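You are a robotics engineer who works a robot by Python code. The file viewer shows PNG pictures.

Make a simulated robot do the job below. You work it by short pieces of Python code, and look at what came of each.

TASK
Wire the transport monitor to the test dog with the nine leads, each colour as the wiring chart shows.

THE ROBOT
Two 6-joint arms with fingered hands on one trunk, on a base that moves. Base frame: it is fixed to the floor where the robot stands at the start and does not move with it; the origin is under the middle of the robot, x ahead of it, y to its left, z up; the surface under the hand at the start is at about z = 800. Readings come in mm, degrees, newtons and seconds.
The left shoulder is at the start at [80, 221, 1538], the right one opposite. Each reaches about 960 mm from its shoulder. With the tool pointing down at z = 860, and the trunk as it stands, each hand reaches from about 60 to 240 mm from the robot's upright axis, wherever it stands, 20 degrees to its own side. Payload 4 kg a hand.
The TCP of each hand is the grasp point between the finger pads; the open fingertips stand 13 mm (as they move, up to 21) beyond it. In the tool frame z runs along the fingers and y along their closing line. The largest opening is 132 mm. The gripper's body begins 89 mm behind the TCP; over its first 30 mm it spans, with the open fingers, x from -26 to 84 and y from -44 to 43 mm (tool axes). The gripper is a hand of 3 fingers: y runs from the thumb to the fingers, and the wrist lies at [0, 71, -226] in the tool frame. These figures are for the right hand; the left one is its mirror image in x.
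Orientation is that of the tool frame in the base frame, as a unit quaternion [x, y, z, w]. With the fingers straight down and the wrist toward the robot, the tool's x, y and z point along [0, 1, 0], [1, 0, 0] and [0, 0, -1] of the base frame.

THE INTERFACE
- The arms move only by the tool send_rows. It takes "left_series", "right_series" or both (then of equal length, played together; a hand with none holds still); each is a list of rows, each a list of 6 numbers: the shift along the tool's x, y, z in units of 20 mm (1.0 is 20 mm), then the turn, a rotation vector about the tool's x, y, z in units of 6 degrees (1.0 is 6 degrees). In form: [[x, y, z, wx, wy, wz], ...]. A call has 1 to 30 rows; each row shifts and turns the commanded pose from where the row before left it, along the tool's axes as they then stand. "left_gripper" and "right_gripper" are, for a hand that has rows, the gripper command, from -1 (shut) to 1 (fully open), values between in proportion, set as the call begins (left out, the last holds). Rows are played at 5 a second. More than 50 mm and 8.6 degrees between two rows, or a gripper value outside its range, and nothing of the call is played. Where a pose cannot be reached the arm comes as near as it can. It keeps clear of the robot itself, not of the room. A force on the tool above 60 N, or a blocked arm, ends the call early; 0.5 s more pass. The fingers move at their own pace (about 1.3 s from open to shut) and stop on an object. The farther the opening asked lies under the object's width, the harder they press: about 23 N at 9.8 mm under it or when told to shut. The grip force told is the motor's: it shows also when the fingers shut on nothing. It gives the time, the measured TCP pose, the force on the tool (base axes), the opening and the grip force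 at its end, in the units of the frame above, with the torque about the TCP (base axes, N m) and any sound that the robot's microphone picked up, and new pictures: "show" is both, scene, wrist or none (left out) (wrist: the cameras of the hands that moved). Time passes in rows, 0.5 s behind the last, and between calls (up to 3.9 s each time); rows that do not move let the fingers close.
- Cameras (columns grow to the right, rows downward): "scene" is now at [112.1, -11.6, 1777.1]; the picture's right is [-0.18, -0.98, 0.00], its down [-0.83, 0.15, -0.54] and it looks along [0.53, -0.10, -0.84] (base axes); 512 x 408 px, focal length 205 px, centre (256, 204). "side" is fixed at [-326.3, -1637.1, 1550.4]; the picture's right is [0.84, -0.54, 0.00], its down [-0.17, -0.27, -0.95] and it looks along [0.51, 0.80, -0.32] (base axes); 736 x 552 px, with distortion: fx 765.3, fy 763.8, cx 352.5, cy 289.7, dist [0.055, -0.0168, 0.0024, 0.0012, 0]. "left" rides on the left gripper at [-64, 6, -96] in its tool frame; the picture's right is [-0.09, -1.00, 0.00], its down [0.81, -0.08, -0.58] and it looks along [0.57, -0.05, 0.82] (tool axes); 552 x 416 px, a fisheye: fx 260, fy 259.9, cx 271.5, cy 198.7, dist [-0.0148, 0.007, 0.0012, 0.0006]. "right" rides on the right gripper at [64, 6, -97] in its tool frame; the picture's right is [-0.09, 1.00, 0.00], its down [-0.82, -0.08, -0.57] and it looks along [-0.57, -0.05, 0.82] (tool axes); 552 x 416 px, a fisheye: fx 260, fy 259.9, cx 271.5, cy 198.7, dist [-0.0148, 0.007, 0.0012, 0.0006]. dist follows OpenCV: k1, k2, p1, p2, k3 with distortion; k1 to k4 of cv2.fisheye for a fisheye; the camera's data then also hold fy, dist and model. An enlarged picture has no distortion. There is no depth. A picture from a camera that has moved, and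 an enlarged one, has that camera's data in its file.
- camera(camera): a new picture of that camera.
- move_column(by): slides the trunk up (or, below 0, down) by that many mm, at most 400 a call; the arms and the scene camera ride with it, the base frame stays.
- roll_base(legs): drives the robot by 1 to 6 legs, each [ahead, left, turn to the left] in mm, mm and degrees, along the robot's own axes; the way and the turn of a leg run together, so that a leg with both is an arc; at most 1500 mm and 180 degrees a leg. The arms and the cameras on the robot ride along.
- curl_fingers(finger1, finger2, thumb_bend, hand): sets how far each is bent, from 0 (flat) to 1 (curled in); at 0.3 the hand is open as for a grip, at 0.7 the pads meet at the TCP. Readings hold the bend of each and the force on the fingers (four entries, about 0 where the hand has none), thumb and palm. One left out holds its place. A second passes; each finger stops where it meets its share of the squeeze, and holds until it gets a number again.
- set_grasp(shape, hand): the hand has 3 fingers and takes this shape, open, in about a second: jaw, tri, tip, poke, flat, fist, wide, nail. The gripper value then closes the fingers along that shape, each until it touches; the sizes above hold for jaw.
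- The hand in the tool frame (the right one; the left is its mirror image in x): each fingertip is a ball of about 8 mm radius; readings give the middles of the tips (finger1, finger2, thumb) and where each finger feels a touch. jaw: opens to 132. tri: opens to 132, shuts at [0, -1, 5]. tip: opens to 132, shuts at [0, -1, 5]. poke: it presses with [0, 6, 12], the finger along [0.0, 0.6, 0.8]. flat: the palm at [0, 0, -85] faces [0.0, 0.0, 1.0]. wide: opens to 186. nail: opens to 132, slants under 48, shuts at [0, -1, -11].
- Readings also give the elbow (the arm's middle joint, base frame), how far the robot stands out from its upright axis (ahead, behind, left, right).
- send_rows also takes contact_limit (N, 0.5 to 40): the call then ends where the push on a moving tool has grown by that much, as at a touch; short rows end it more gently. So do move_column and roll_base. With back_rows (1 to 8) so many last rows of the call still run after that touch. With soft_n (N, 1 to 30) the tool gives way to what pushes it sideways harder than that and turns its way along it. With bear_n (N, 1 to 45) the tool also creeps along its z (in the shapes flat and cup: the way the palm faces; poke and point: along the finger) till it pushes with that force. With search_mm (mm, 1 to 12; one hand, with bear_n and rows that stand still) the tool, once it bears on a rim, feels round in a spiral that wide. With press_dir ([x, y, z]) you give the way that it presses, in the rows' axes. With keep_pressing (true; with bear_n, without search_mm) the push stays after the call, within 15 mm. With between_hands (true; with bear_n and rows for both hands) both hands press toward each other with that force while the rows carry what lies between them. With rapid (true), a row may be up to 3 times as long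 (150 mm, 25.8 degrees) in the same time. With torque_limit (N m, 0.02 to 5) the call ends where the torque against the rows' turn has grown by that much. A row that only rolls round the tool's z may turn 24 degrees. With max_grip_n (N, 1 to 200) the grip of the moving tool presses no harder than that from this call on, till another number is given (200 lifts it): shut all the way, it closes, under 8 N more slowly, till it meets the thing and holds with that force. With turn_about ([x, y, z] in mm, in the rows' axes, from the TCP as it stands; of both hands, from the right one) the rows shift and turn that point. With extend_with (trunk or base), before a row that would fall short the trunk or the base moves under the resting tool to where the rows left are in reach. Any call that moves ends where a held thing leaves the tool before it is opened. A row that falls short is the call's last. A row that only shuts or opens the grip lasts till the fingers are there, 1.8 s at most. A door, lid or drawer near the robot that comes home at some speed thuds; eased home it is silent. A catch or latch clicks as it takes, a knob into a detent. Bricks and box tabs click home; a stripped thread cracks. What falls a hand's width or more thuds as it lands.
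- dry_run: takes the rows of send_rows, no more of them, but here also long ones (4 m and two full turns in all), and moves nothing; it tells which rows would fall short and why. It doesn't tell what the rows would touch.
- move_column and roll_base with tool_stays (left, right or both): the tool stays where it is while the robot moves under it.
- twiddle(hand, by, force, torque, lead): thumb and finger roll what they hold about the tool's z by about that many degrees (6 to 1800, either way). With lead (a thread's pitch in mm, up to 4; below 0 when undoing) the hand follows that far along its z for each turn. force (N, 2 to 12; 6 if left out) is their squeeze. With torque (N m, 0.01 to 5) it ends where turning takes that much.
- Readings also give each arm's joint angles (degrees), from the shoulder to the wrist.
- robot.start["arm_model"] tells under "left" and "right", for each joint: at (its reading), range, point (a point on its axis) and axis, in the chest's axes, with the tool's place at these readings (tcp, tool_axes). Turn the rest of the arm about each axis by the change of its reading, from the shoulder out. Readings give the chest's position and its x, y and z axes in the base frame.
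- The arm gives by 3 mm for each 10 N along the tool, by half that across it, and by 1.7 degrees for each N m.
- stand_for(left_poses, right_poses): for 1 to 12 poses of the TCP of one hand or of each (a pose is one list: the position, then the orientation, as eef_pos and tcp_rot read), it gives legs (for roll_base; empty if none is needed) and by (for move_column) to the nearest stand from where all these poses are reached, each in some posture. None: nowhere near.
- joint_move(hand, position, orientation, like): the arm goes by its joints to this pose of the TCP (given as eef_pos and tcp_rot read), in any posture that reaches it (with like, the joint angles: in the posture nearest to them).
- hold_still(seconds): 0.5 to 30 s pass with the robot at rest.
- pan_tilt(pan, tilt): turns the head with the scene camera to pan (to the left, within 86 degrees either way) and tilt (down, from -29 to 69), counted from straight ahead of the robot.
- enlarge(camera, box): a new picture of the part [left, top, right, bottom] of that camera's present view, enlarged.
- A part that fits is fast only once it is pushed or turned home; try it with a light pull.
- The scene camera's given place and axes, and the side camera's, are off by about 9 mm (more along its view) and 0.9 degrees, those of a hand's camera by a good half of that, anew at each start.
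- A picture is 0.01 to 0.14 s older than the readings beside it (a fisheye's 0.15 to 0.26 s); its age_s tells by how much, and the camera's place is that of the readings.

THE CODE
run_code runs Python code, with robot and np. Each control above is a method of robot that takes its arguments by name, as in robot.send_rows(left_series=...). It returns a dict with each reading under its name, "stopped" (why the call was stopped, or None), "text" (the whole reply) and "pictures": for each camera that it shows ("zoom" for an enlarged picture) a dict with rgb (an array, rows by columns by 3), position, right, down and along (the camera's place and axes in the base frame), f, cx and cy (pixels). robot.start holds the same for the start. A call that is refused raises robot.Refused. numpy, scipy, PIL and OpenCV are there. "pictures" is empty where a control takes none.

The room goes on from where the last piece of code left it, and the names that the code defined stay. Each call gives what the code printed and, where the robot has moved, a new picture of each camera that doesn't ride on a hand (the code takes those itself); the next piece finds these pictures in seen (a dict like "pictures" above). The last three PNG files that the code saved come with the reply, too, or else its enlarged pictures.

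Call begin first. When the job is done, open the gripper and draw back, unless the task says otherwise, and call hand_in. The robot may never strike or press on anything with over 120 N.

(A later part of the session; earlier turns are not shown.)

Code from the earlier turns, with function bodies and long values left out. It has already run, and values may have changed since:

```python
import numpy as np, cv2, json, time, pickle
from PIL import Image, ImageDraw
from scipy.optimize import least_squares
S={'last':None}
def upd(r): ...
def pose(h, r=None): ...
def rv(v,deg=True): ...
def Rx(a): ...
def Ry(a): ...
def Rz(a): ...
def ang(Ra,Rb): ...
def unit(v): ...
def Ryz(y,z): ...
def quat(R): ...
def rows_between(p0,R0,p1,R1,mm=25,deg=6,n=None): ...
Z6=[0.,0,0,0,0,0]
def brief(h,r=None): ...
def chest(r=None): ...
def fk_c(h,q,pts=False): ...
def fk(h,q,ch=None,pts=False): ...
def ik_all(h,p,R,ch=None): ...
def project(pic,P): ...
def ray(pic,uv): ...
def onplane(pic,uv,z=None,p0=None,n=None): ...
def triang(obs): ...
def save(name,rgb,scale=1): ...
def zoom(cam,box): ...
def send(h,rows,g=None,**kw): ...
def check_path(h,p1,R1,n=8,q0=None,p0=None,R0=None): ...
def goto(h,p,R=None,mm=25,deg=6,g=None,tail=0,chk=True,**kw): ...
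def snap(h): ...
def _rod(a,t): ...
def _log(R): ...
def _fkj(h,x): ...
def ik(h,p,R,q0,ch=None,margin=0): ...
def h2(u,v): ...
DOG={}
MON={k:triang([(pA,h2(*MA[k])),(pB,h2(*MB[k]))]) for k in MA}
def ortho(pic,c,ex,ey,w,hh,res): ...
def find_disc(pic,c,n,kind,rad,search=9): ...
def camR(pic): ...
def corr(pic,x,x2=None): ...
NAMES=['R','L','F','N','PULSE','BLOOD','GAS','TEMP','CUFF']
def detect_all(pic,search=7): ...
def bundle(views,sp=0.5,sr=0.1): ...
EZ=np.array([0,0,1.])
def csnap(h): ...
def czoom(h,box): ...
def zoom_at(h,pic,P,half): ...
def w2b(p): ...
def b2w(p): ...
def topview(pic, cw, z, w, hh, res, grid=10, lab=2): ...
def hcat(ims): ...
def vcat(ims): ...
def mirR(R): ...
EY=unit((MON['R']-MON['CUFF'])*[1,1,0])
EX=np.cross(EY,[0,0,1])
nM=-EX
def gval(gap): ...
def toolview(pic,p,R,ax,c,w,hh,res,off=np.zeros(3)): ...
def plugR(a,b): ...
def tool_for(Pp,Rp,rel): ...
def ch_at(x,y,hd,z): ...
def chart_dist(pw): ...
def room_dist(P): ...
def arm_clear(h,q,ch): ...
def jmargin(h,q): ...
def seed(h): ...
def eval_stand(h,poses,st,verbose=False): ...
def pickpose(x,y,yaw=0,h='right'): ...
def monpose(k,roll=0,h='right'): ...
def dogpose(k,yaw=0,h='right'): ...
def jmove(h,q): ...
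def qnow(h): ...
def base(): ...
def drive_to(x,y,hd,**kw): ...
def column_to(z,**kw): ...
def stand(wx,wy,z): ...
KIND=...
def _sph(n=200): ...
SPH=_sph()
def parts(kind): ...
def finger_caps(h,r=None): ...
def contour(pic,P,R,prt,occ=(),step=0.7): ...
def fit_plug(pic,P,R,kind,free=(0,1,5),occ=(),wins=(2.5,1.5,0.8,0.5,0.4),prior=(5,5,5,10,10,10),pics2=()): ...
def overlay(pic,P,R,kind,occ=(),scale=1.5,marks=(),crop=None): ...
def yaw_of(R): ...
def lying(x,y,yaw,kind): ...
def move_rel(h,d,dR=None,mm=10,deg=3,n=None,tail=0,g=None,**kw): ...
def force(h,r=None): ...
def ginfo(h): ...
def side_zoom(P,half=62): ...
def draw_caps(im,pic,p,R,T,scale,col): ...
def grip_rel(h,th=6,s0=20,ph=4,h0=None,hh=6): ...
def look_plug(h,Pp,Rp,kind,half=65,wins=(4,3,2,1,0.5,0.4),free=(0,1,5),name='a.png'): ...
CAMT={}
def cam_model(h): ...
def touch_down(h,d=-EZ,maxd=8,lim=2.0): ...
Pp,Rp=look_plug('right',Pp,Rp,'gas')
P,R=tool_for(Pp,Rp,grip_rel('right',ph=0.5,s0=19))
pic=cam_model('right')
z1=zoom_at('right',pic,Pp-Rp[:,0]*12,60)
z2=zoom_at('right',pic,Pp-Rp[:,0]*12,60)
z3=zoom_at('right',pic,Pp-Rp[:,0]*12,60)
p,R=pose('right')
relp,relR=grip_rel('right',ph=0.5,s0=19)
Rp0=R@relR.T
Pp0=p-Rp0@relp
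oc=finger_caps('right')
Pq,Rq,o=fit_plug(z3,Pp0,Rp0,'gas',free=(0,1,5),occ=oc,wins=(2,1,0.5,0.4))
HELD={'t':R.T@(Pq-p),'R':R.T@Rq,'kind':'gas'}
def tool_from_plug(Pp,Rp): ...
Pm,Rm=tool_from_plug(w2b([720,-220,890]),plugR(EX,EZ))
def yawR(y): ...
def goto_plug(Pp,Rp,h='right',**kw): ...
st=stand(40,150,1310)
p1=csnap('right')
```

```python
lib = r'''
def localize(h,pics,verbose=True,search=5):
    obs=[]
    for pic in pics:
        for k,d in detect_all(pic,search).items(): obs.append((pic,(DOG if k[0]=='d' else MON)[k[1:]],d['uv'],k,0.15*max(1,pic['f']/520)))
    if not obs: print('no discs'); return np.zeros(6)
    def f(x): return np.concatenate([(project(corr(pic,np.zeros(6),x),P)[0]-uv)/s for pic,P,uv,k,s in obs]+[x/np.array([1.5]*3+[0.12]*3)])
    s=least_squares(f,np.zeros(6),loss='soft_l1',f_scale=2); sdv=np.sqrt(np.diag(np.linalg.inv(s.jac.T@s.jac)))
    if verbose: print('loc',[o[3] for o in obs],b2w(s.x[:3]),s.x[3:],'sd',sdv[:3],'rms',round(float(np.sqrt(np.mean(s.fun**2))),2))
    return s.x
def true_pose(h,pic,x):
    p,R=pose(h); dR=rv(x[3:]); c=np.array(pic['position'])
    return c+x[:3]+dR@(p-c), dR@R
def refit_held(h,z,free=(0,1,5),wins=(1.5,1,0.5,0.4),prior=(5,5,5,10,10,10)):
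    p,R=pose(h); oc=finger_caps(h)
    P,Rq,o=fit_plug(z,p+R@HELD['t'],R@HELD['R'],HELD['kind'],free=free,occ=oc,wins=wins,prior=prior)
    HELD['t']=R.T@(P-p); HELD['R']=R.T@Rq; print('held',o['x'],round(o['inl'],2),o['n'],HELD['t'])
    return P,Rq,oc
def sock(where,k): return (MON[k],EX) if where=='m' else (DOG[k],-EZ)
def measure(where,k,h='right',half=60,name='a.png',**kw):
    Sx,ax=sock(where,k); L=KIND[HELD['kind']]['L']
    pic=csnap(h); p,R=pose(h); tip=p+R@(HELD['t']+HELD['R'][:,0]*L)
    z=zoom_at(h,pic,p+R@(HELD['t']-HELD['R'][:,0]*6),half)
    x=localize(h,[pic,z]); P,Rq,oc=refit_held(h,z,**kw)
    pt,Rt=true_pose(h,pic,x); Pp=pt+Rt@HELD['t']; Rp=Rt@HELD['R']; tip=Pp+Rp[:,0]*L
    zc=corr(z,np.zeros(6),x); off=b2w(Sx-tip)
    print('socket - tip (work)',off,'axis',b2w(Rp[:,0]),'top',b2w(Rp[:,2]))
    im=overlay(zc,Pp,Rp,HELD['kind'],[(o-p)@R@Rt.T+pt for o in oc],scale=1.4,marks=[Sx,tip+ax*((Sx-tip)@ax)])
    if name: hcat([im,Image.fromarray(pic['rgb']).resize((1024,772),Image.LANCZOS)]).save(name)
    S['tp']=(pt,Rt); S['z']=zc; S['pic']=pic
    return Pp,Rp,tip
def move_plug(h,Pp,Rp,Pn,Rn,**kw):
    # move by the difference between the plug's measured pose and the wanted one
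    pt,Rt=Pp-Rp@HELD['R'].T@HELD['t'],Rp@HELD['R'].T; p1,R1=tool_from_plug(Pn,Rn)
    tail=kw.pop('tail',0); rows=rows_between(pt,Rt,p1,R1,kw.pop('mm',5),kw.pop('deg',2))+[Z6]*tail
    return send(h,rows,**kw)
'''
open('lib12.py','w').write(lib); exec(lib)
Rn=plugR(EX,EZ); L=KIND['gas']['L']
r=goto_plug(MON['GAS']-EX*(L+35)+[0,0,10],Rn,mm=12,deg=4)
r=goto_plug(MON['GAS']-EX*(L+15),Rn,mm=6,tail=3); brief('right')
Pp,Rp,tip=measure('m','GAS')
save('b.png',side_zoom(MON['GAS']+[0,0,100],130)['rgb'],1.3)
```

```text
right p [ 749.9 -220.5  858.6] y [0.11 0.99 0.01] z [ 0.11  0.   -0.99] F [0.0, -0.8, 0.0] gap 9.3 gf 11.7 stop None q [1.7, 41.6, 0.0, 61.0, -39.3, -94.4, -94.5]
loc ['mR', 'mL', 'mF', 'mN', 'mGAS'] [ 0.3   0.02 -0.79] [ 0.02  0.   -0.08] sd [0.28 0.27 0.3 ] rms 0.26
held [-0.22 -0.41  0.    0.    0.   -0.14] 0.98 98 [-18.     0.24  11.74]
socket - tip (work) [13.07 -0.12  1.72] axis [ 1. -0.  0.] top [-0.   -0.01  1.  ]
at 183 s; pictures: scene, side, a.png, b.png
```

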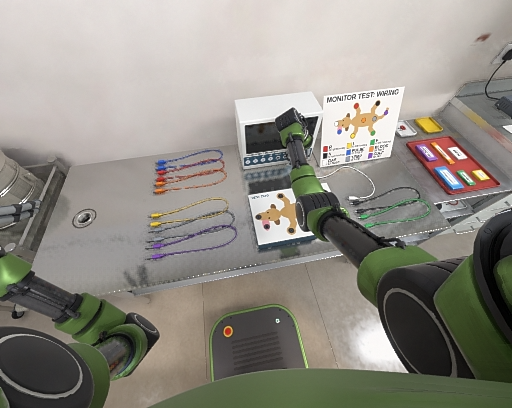

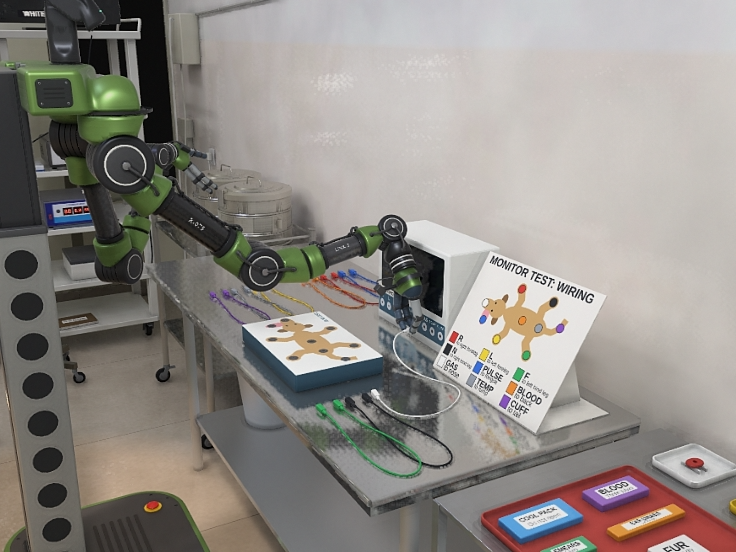

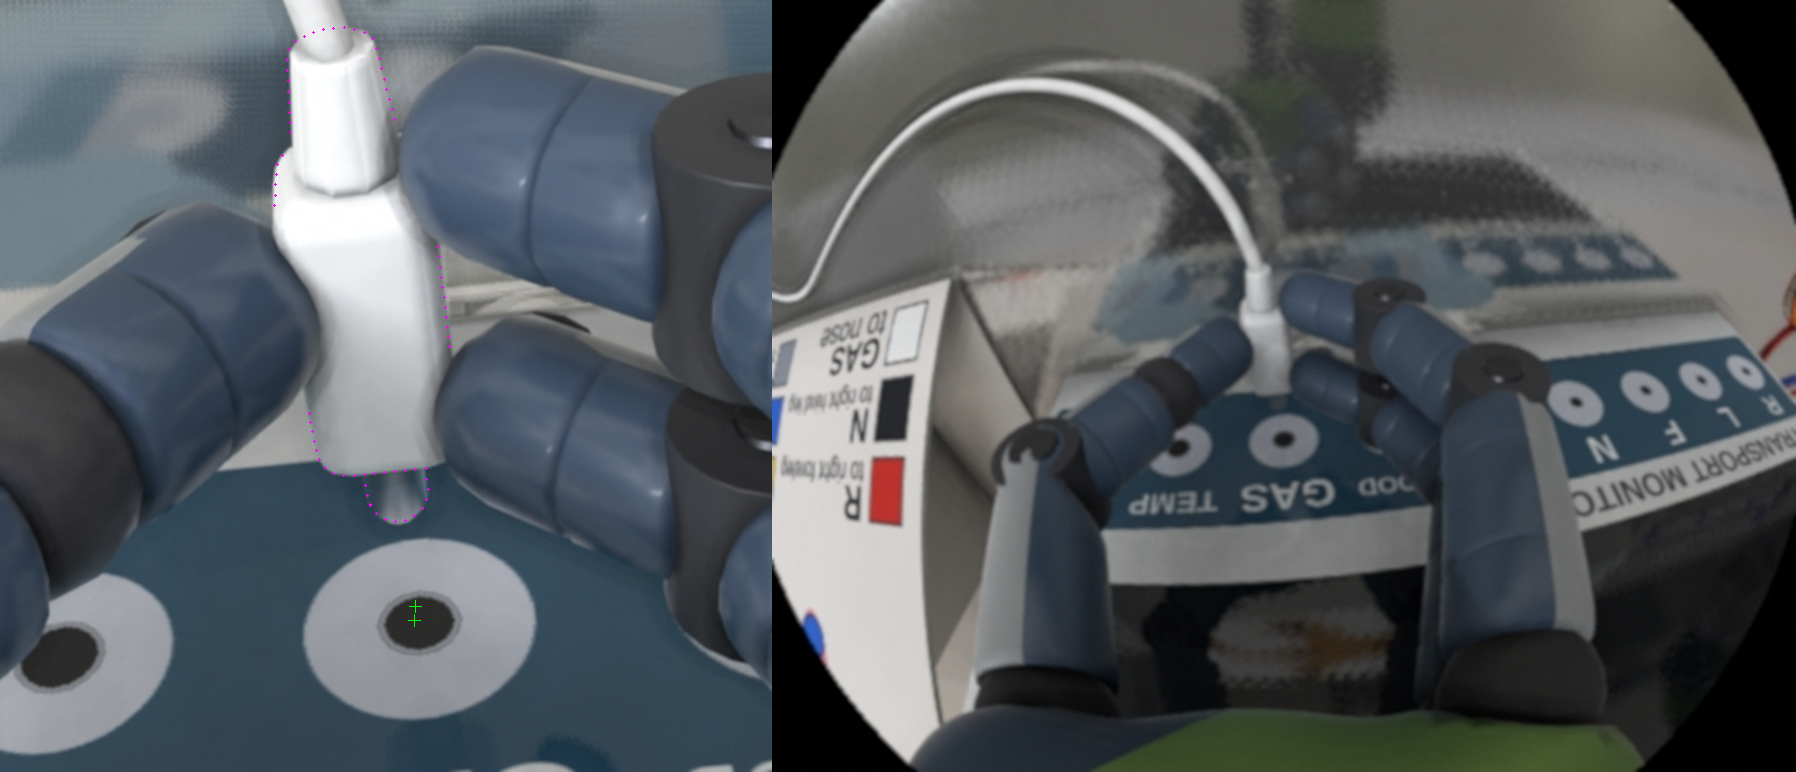

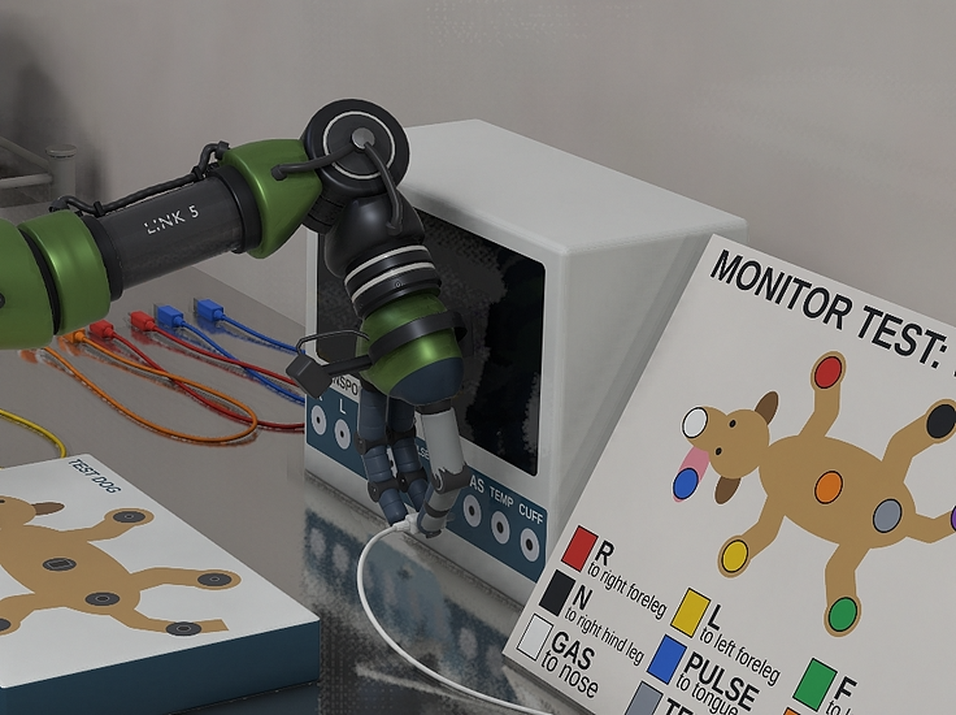

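```python
print(find_disc(S['z'],MON['GAS'],nM,'mon',11.6,3))
r=move_plug('right',Pp,Rp,MON['GAS']-EX*(L+11)+EY*0.3,Rn,tail=1)
r=move_rel('right',EX*9,mm=1.5,contact_limit=3); r=send('right',[Z6]*3); ginfo('right')
Pp,Rp,tip=measure('m','GAS')
print(find_disc(S['z'],MON['GAS'],nM,'mon',11.6,3))
```

```text
{'P': array([ 791.77, -224.06,  850.39]), 'uv': array([299.09, 445.88]), 'r': np.float64(11.036807078099393), 'rms': np.float64(0.02235200949876083), 'con': 86.2688980102539, 'ell': np.float64(0.010283973925149927)}
gap 9.3 gf 12.4 tips [[11.8, 12.4, 5.4], [-13.0, 11.9, 4.4], [-0.1, -11.7, 3.8]] ff [6.3, 5.0, 0.0, 0.1, 11.4, 0.0] F [-0.11 -0.33  0.08] T [-0.01, 0.0, -0.01] p [ 777.81 -152.71  859.4 ] stop None [('right_touch', [[10.2, 5.5, 4.6], [-12.0, 6.1, 4.3], [0.3, -5.9, 4.0]])]
loc ['mR', 'mL', 'mF', 'mN'] [ 1.1   0.17 -0.57] [-0.04 -0.   -0.01] sd [0.52 0.29 0.5 ] rms 0.26
held [-0.92 -1.59  0.    0.    0.   -0.31] 0.86 104 [-17.12  -1.36  11.64]
socket - tip (work) [1.72 0.3  0.71] axis [ 1.   -0.01  0.  ] top [-0.    0.01  1.  ]
{'P': array([ 791.7 , -224.91,  850.23]), 'uv': array([275.22, 376.61]), 'r': np.float64(10.969199871740475), 'rms': np.float64(0.6748708603360652), 'con': 38.742637634277344, 'ell': np.float64(0.7131187522481672)}
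at 186 s; pictures: scene, side, a.png
```

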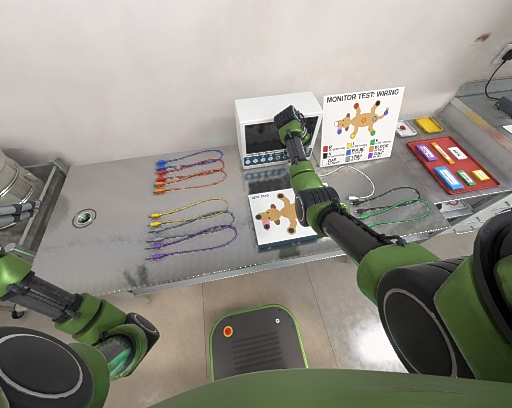

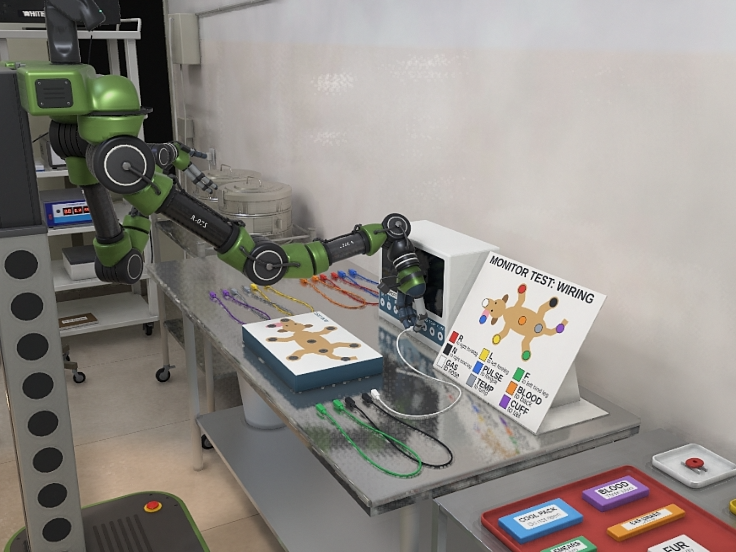

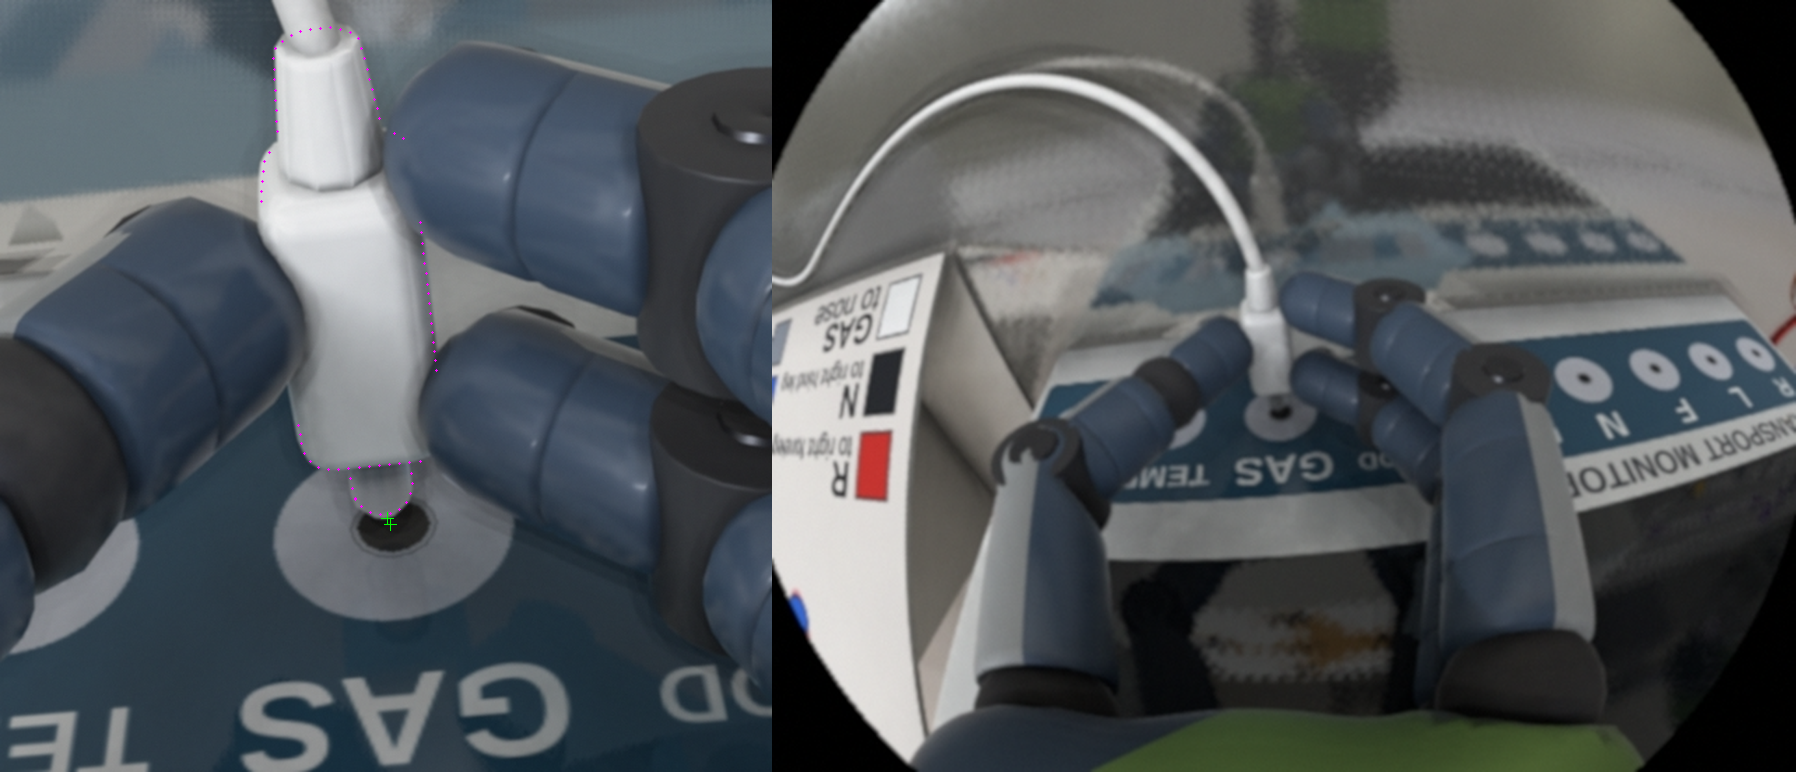

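```python
lib = r'''
def tool_of(h,pic):
    t,Rc=CAMT[h]; R=camR(pic)@Rc.T; u,_,vt=np.linalg.svd(R); R=u@vt
    return np.array(pic['position'])-R@t,R
def caps_at(h,p,R):
    T=np.array(S['last'][h+'_fingertips']); caps=[]
    for i in range(3):
        d=np.array([0,17,-15.5]) if i<2 else np.array([0,-12,-19])
        caps.append(np.vstack([c+(8.9 if i<2 else 10)*SPH for c in (T[i],T[i]+1.5*d)])@R.T+p)
    return caps
def find_disc(pic,c,n,kind,rad,search=9):
    n=unit(n); ex=unit(np.cross(n,[1,0,0] if abs(n[2])>0.7 else [0,0,1])); ey=np.cross(n,ex)
    res=0.2; Wd=2*(rad+search+4)
    uv=project(pic,c)[0]; H_,W_=pic['rgb'].shape[:2]
    if not(4<uv[0]<W_-4 and 4<uv[1]<H_-4): return None
    if abs(unit(c-pic['position'])@n)<0.3: return None
    im=ortho(pic,c,ex,ey,Wd,Wd,res).astype(np.float32); valid=(im.sum(2)>0).astype(np.uint8)
    valid=cv2.erode(valid,np.ones((7,7),np.uint8))
    g=im[...,0] if kind=='mon' else -im[...,0]
    gs=cv2.GaussianBlur(g,(0,0),1.5); gx=cv2.Sobel(gs,cv2.CV_32F,1,0)*valid/8; gy=cv2.Sobel(gs,cv2.CV_32F,0,1)*valid/8
    m=np.hypot(gx,gy); s_=np.minimum(m,3)/(m+1e-6); gx*=s_; gy*=s_
    N=int((rad+1.5)/res); yy,xx=np.mgrid[-N:N+1,-N:N+1]; rr=np.hypot(xx,yy)+1e-6; ring=np.exp(-0.5*((rr*res-rad)/0.35)**2)
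    M=cv2.matchTemplate(gx,(-ring*xx/rr).astype(np.float32),cv2.TM_CCORR)+cv2.matchTemplate(gy,(-ring*yy/rr).astype(np.float32),cv2.TM_CCORR)
    _,mx,_,loc=cv2.minMaxLoc(M); c0=np.array(loc,float)+N
    th=np.linspace(0,2*np.pi,90,endpoint=False); rs=np.arange(rad-2,rad+2.01,0.05); A=np.c_[np.ones(90),np.cos(th),np.sin(th)]
    for it in range(2):
        X=(c0[0]+np.outer(np.cos(th),rs)/res).astype(np.float32);Y=(c0[1]+np.outer(np.sin(th),rs)/res).astype(np.float32)
        pr=cv2.remap(gs,X,Y,cv2.INTER_LINEAR); va=cv2.remap(valid,X,Y,cv2.INTER_NEAREST).min(1)>0; gr=-np.gradient(pr,axis=1)
        w=np.maximum(gr-0.5*gr.max(1,keepdims=True),0)+1e-9
        re=(w*rs).sum(1)/w.sum(1); con=pr[:,:8].mean(1)-pr[:,-8:].mean(1); ok=va&(con>max(25,0.6*np.percentile(con,85)))
        if ok.sum()<35: return None
        s=least_squares(lambda x:np.r_[(A@x-re)[ok],(x[0]-rad)*0.7],[rad,0,0],loss='cauchy',f_scale=0.12).x
        c0=c0+s[1:3]/res
    inl=ok&(np.abs(A@s-re)<0.25)
    off=(c0-(im.shape[0]-1)/2)*res; P=np.array(c)+off[0]*ex+off[1]*ey
    return dict(P=P,uv=project(pic,P)[0],r=s[0],inl=float(inl.mean()))
def detect_all(pic,search=5):
    out={}; raw=pic.get('model')=='fisheye'
    for k in NAMES:
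        for w,c,n,kind,rad in [('d',DOG[k],EZ,'dog',10.9 if raw else 11.0),('m',MON[k],nM,'mon',11.4 if raw else 11.0)]:
            d=find_disc(pic,c,n,kind,rad,search)
            if d and d['inl']>(0.8 if raw else 0.5) and abs(d['r']-rad)<0.5: out[w+k]=d
    return out
def localize(h,pics,verbose=True,search=5):
    obs=[]
    for pic in pics:
        raw=pic.get('model')=='fisheye'
        for k,d in detect_all(pic,search).items(): obs.append((pic,(DOG if k[0]=='d' else MON)[k[1:]],d['uv'],k+('' if raw else '*'),0.25 if raw else 0.5))
    S['obs']=[o[3] for o in obs]
    if not obs: print('no discs'); return np.zeros(6)
    def f(x): return np.concatenate([(project(corr(pic,np.zeros(6),x[:6]),P)[0]-uv+(x[6:] if k[-1]!='*' else 0))/s for pic,P,uv,k,s in obs]+[x/np.array([1.2]*3+[0.12]*3+[0.5]*2)])
    s=least_squares(f,np.zeros(8),loss='soft_l1',f_scale=2); sdv=np.sqrt(np.diag(np.linalg.inv(s.jac.T@s.jac)))
    if verbose: print('loc',S['obs'],b2w(s.x[:3]),s.x[3:],'sd',sdv[:3],'rms',round(float(np.sqrt(np.mean(s.fun**2))),2))
    return s.x[:6]
def refit_held(h,z,free=(0,1,5),wins=(1.5,1,0.5,0.4),prior=(5,5,5,10,10,10)):
    p,R=tool_of(h,z); oc=caps_at(h,p,R)
    P,Rq,o=fit_plug(z,p+R@HELD['t'],R@HELD['R'],HELD['kind'],free=free,occ=oc,wins=wins,prior=prior)
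    HELD['t']=R.T@(P-p); HELD['R']=R.T@Rq; print('held',o['x'],round(o['inl'],2),o['n'],HELD['t'])
    return P,Rq,oc
def measure(where,k,h='right',half=60,name='a.png',raw=True,**kw):
    Sx,ax=sock(where,k); L=KIND[HELD['kind']]['L']
    pic=csnap(h) if raw else None; p,R=pose(h)
    z=zoom_at(h,cam_model(h),p+R@(HELD['t']+HELD['R'][:,0]*(L/2-9)),half)
    x=localize(h,[pic,z] if raw else [z]); z=corr(z,np.zeros(6),x)
    Pp,Rp,oc=refit_held(h,z,**kw); tip=Pp+Rp[:,0]*L; off=b2w(Sx-tip)
    print('socket - tip (work)',off,'axis',b2w(Rp[:,0]),'top',b2w(Rp[:,2]),'cam-eef',b2w(tool_of(h,z)[0]-p))
    im=overlay(z,Pp,Rp,HELD['kind'],oc,scale=1.4,marks=[Sx,tip+ax*((Sx-tip)@ax)]); S['im']=im
    if name: (hcat([im,Image.fromarray(pic['rgb']).resize((1024,772),Image.LANCZOS)]) if raw else im).save(name)
    S['z']=z; S['pic']=pic
    return Pp,Rp,tip
def look_plug(h,Pp,Rp,kind,half=65,wins=(4,3,2,1,0.5,0.4),free=(0,1,5),name='a.png'):
    z=zoom_at(h,cam_model(h),Pp-Rp[:,0]*12,half); p,R=tool_of(h,z); oc=caps_at(h,p,R)
    P,R,o=fit_plug(z,Pp,Rp,kind,occ=oc,wins=wins,free=free); S['z']=z
    print('plug',b2w(P),'yaw',round(yaw_of(R),1),'inl',round(o['inl'],2),o['n'],o['x'],'cam-eef',b2w(p-pose(h)[0]))
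    im=overlay(z,P,R,kind,oc,scale=1.3)
    if name: im.save(name)
    S['im']=im
    return P,R
'''
open('lib13.py','w').write(lib); exec(lib)
Pp,Rp,tip=measure('m','GAS')
r=move_plug('right',Pp,Rp,MON['GAS']-EX*(L+1.5),Rn,tail=2)
for i in range(3):
    r=move_rel('right',EX*2,mm=1,contact_limit=4); st_=r['stopped']; r=send('right',[Z6]*3); print(st_); ginfo('right')
    if st_: break
Pp,Rp,tip=measure('m','GAS',name='b.png')
```

```text
loc ['mR', 'mL', 'mF', 'mN', 'mGAS*'] [ 0.58  0.03 -0.55] [-0.02  0.   -0.05  0.11 -0.35] sd [0.45 0.3  0.45] rms 0.34
held [0.94 1.37 0.   0.   0.   1.9 ] 0.94 96 [-18.03   0.01  11.75]
socket - tip (work) [2.44 0.45 0.43] axis [1.   0.02 0.  ] top [-0.    0.01  1.  ] cam-eef [-0.55 -1.7  -0.24]
None
gap 9.3 gf 11.6 tips [[11.8, 12.4, 5.4], [-13.0, 11.9, 4.4], [-0.1, -11.7, 3.8]] ff [6.3, 5.0, 0.0, 0.1, 11.4, 0.0] F [ 0.34 -0.06 -0.15] T [0.06, -0.01, 0.03] p [ 780.72 -152.75  860.4 ] stop None [('right_touch', [[9.9, 6.0, 4.4], [-12.2, 6.6, 4.4], [-0.3, -6.3, 3.3]])]
None
gap 9.3 gf 12.1 tips [[11.8, 12.4, 5.4], [-13.0, 11.9, 4.4], [-0.1, -11.7, 3.8]] ff [6.5, 4.6, 0.0, 0.0, 11.4, 0.0] F [-0.82 -0.41 -0.76] T [0.0, 0.08, 0.0] p [ 781.07 -152.12  860.4 ] stop None [('right_touch', [[10.0, 6.9, 5.4], [-11.1, 6.2, 4.7], [-0.3, -5.8, 3.9]])]
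None
gap 9.4 gf 12.2 tips [[11.8, 12.4, 5.4], [-13.0, 11.9, 4.4], [-0.1, -11.7, 3.8]] ff [6.6, 4.5, 0.0, 0.1, 11.6, 0.1] F [-2.56 -0.64 -0.39] T [0.0, 0.05, -0.02] p [ 783.51 -152.51  861.2 ] stop None [('right_touch', [[10.5, 5.6, 4.9], [-10.7, 6.1, 4.7], [0.4, -6.0, 3.9]])]
loc ['mR', 'mL', 'mF', 'mN', 'mGAS*'] [ 0.55  0.84 -1.03] [-0.01  0.01 -0.06  0.13 -0.4 ] sd [0.43 0.3  0.45] rms 0.43
held [-1.1   0.03  0.    0.    0.   -2.3 ] 0.86 93 [-16.94  -0.    11.63]
socket - tip (work) [-2.38 -0.13  0.03] axis [ 1.   -0.04 -0.01] top [ 0.01 -0.    1.  ] cam-eef [-0.22 -0.35 -1.38]
at 191 s; pictures: scene, side, a.png, b.png
```

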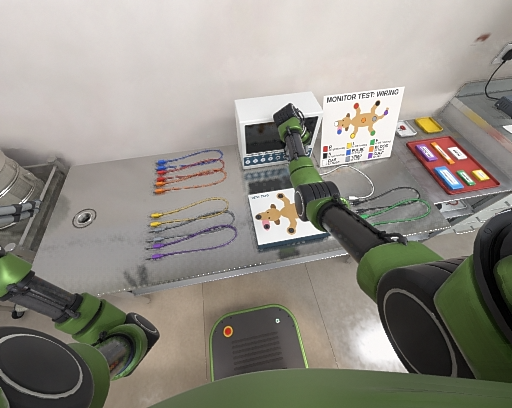

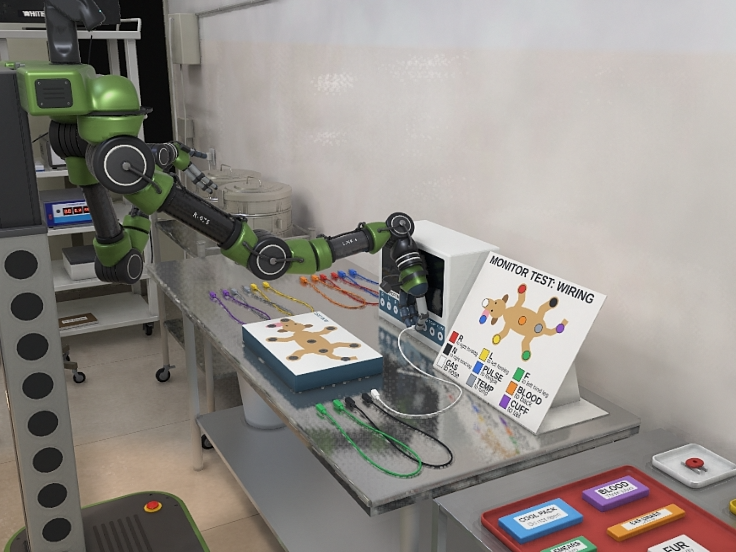

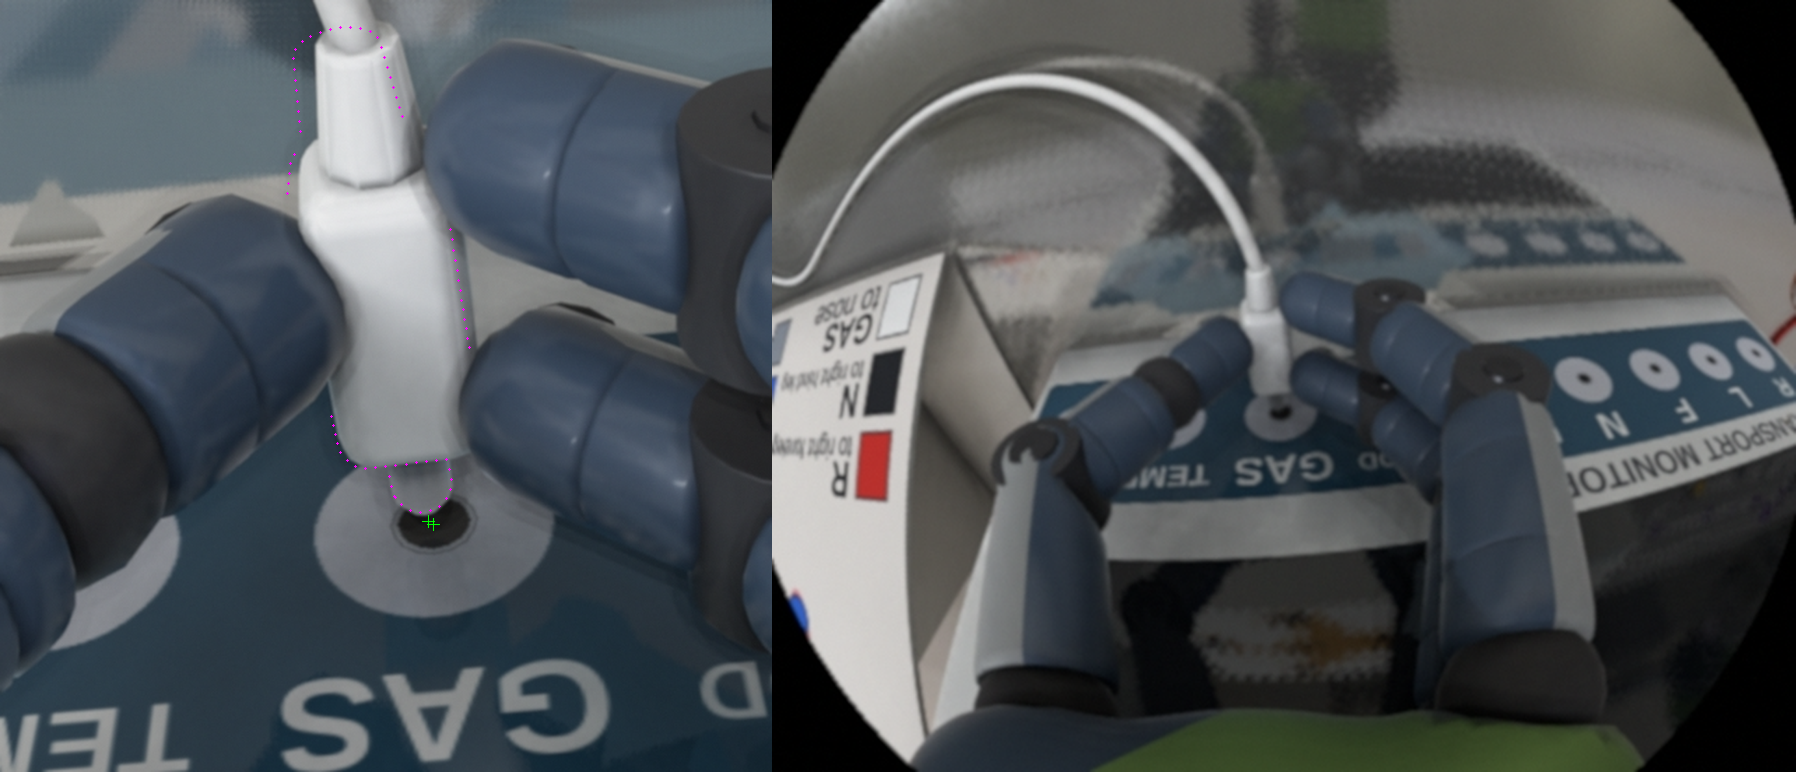

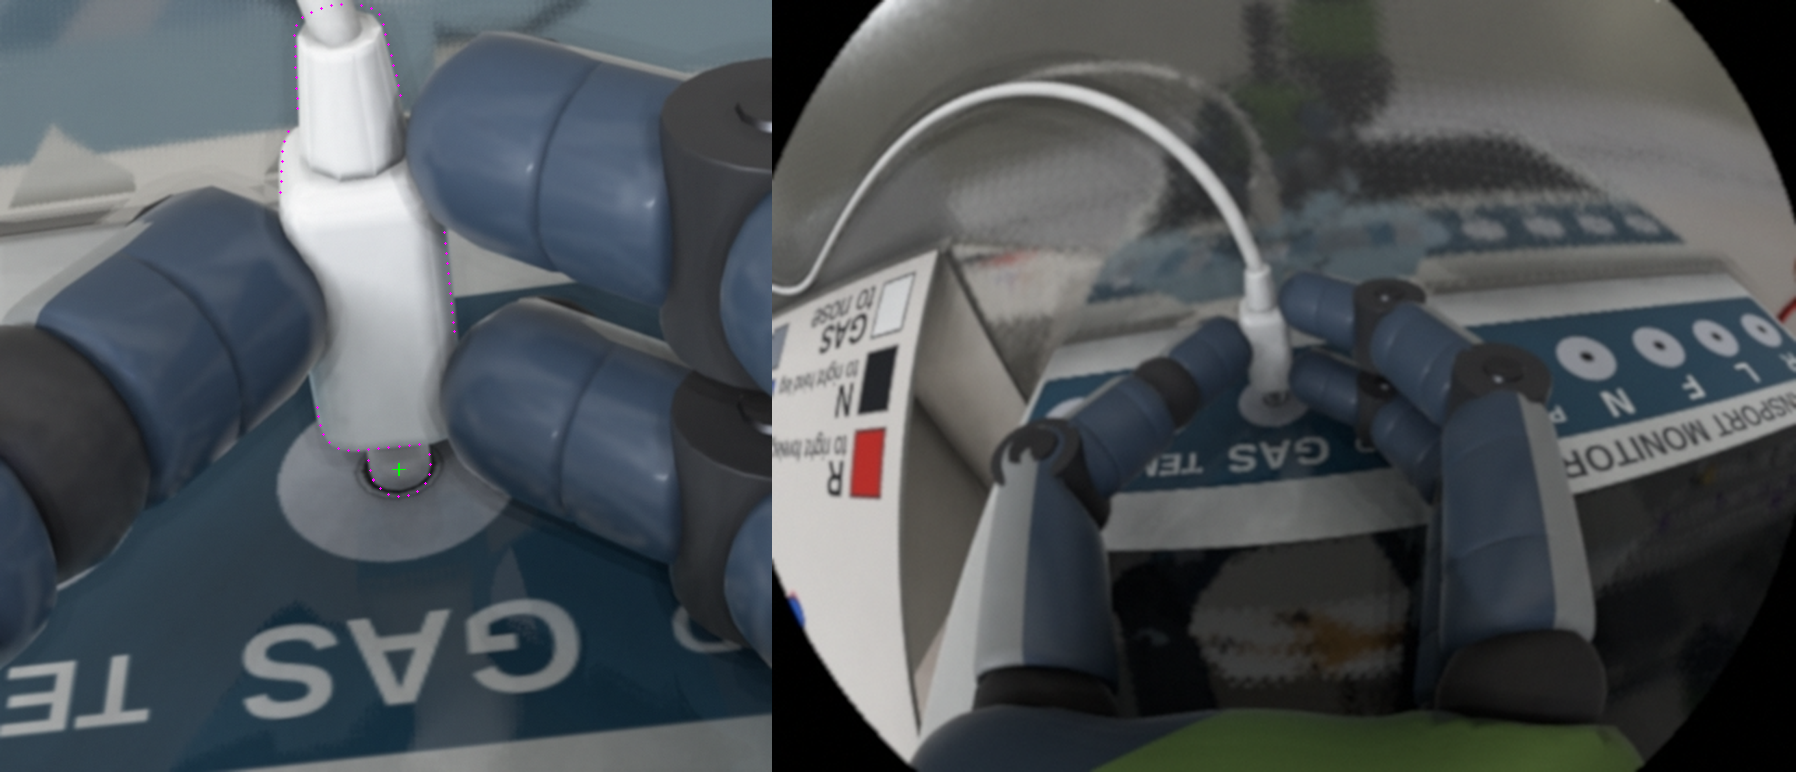

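```python
r=move_plug('right',Pp,Rp,tip-EX*L,Rn,g=-1,max_grip_n=20,tail=1); ginfo('right')
for i in range(3):
    r=move_rel('right',EX*3,mm=1.5,tail=2); ginfo('right')
    print([l for l in r['text'].split('\n') if not l.startswith(('left','right','chest','trunk','robot','stands','head','clock'))])
    if -force('right')@EX>12: break
Pp,Rp,tip=measure('m','GAS',name='b.png')
```

```text
gap 9.2 gf 20.3 tips [[11.8, 12.4, 5.4], [-13.0, 11.9, 4.4], [-0.1, -11.7, 3.8]] ff [9.4, 8.5, 0.0, 0.0, 17.2, 0.1] F [-3.96  0.45 -1.7 ] T [0.02, 0.04, 0.0] p [ 783.81 -153.59  860.8 ] stop None [('right_touch', [[10.6, 6.7, 5.3], [-11.0, 7.0, 4.9], [0.6, -5.1, 4.9]])]
gap 9.2 gf 20.0 tips [[11.8, 12.4, 5.4], [-13.0, 11.9, 4.4], [-0.1, -11.7, 3.8]] ff [9.7, 8.4, 0.0, 0.0, 17.7, 0.0] F [-5.31  0.14 -0.11] T [0.0, 0.02, 0.0] p [ 784.67 -153.11  860.4 ] stop None [('right_touch', [[10.8, 6.1, 5.7], [-10.9, 7.2, 6.0], [0.1, -5.0, 4.8]])]
[]
gap 9.2 gf 19.8 tips [[11.8, 12.4, 5.4], [-13.0, 11.9, 4.4], [-0.1, -11.7, 3.8]] ff [9.9, 9.0, 0.0, 0.0, 18.1, 0.0] F [-9.75  0.76  1.14] T [0.0, 0.06, 0.05] p [ 786.82 -153.62  861.1 ] stop None [('right_touch', [[10.8, 5.8, 5.1], [-10.8, 7.3, 5.1], [0.0, -6.4, 4.3]])]
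[]
gap 9.2 gf 20.0 tips [[11.8, 12.4, 5.4], [-13.0, 11.9, 4.4], [-0.1, -11.7, 3.8]] ff [9.7, 9.9, 0.0, 0.1, 18.0, 0.0] F [-8.9   0.37  0.16] T [-0.01, 0.06, 0.02] p [ 788.56 -153.97  859.2 ] stop None [('right_touch', [[10.6, 6.9, 5.1], [-12.3, 7.2, 4.9], [0.4, -6.4, 4.4]])]
['the right wrist leant on something, up to 11 N']
loc ['mL', 'mF', 'mN'] [-0.22 -0.1  -0.97] [-0.01  0.02 -0.02  0.09  0.04] sd [0.64 0.52 0.66] rms 0.26
held [-0.31  0.57  0.    0.    0.    0.98] 0.93 90 [-16.63   0.57  11.6 ]
socket - tip (work) [-9.01 -0.91  0.13] axis [1.   0.01 0.  ] top [-0.  0.  1.] cam-eef [1.56 0.15 0.3 ]
at 195 s; pictures: scene, side, b.png
```

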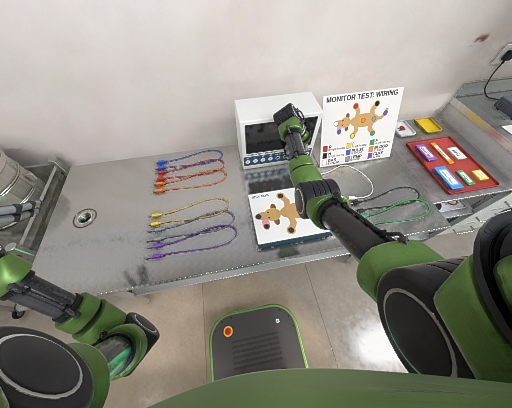

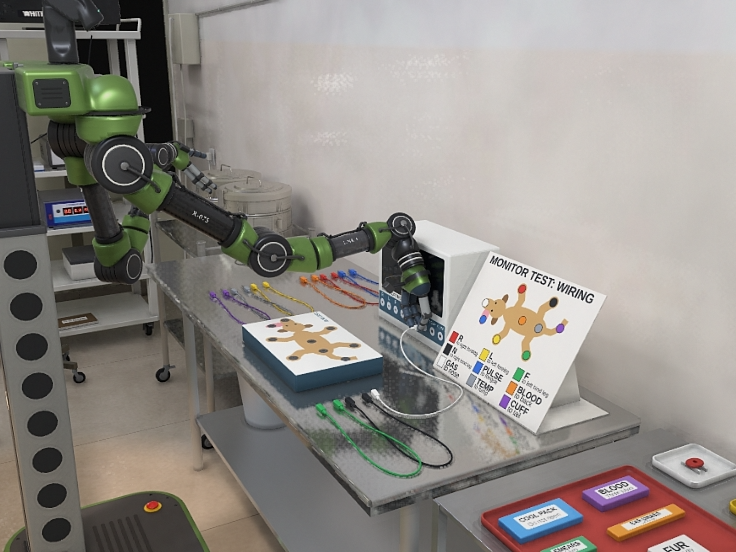

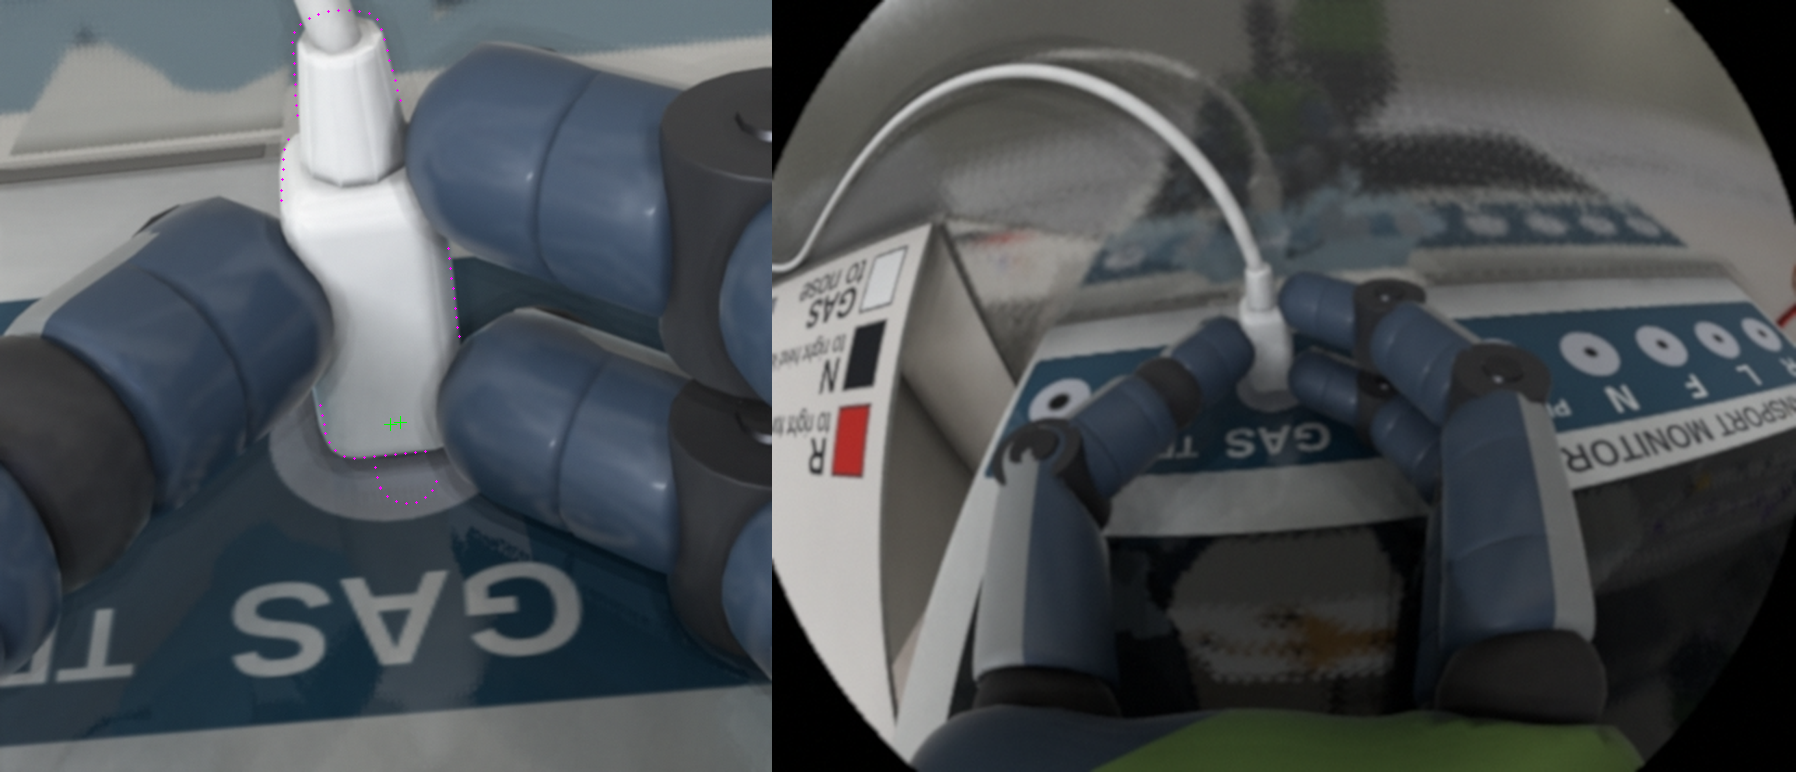

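```python
lib = r'''
_KEYS=('left_','right_','chest','trunk','robot x','stands','head pan','clock','right joints','left joints')
def extra(r=None):
    r=r or S['last']; return [l for l in r['text'].split('\n') if l and not l.startswith(_KEYS)]
LOG=[]
def upd(r):
    if 'left_eef_pos' in r:
        S['last']=r; e=[l for l in extra(r) if 'the force on the tool changed by as much' not in l and l!='taken']
        if e: print('NOTE',e); LOG.append((r.get('clock'),e))
    return r
'''
open('lib14.py','w').write(lib); exec(lib)
r=move_rel('right',-EX*2.5,tail=1); ginfo('right')
r=send('right',[Z6]*3,g=gval(18)); ginfo('right')
r=move_rel('right',-EX*8,mm=4); 
r=move_rel('right',-EX*10+EZ*35,mm=8,tail=2); ginfo('right')
pic=csnap('right'); z=zoom_at('right',pic,MON['GAS']-EX*10,50)
x=localize('right',[pic,z]); z=corr(z,np.zeros(6),x)
P,R,o=fit_plug(z,MON['GAS'],plugR(EX,EZ),'gas',free=(0,3,5),wins=(2,1,0.5,0.4)); print(o)
overlay(z,P,R,'gas').save('a.png')
save('b.png',side_zoom(MON['GAS'],40)['rgb'],1.3)
```

```text
NOTE ['the right wrist leant on something, up to 8 N', 'heard: snap']
gap 9.2 gf 20.0 tips [[11.8, 12.4, 5.4], [-13.0, 11.9, 4.4], [-0.1, -11.7, 3.8]] ff [9.8, 9.5, 0.0, 0.1, 18.5, 0.0] F [-8.52 -0.15  0.8 ] T [-0.03, 0.05, 0.01] p [ 788.53 -153.67  859.  ] stop None [('right_touch', [[10.3, 5.3, 5.1], [-11.9, 6.5, 4.9], [-0.1, -6.5, 4.4]]), ('heard', 'snap')]
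gap 15.8 gf 0.2 tips [[11.9, 15.4, 5.0], [-11.5, 15.6, 4.3], [-0.2, -15.8, 3.9]] ff [0.0, 0.5, 0.0, 0.0, 0.1, 0.1] F [-1.24 -0.37 -0.11] T [0.02, -0.03, 0.02] p [ 788.38 -154.19  859.4 ] stop None [('right_touch', [None, [-19.3, 17.3, 5.1], None])]
gap 17.1 gf 0.1 tips [[11.9, 15.4, 5.0], [-11.6, 16.4, 4.4], [0.4, -17.7, 3.7]] ff [0.1, 0.1, 0.0, 0.0, 0.1, 0.0] F [-0.12 -0.14  0.07] T [-0.01, -0.01, -0.01] p [ 772.08 -151.51  894.4 ] stop None []
loc ['mF', 'mN', 'mGAS*'] [-0.26 -0.49 -0.8 ] [ 0.03  0.02 -0.09  0.04 -0.59] sd [0.5  0.39 0.57] rms 0.46
{'x': array([-1.13,  0.  ,  0.  ,  2.83,  0.  ,  0.14]), 'inl': 0.8874172185430463, 'n': 151}
at 200 s; pictures: scene, side, a.png, b.png
```

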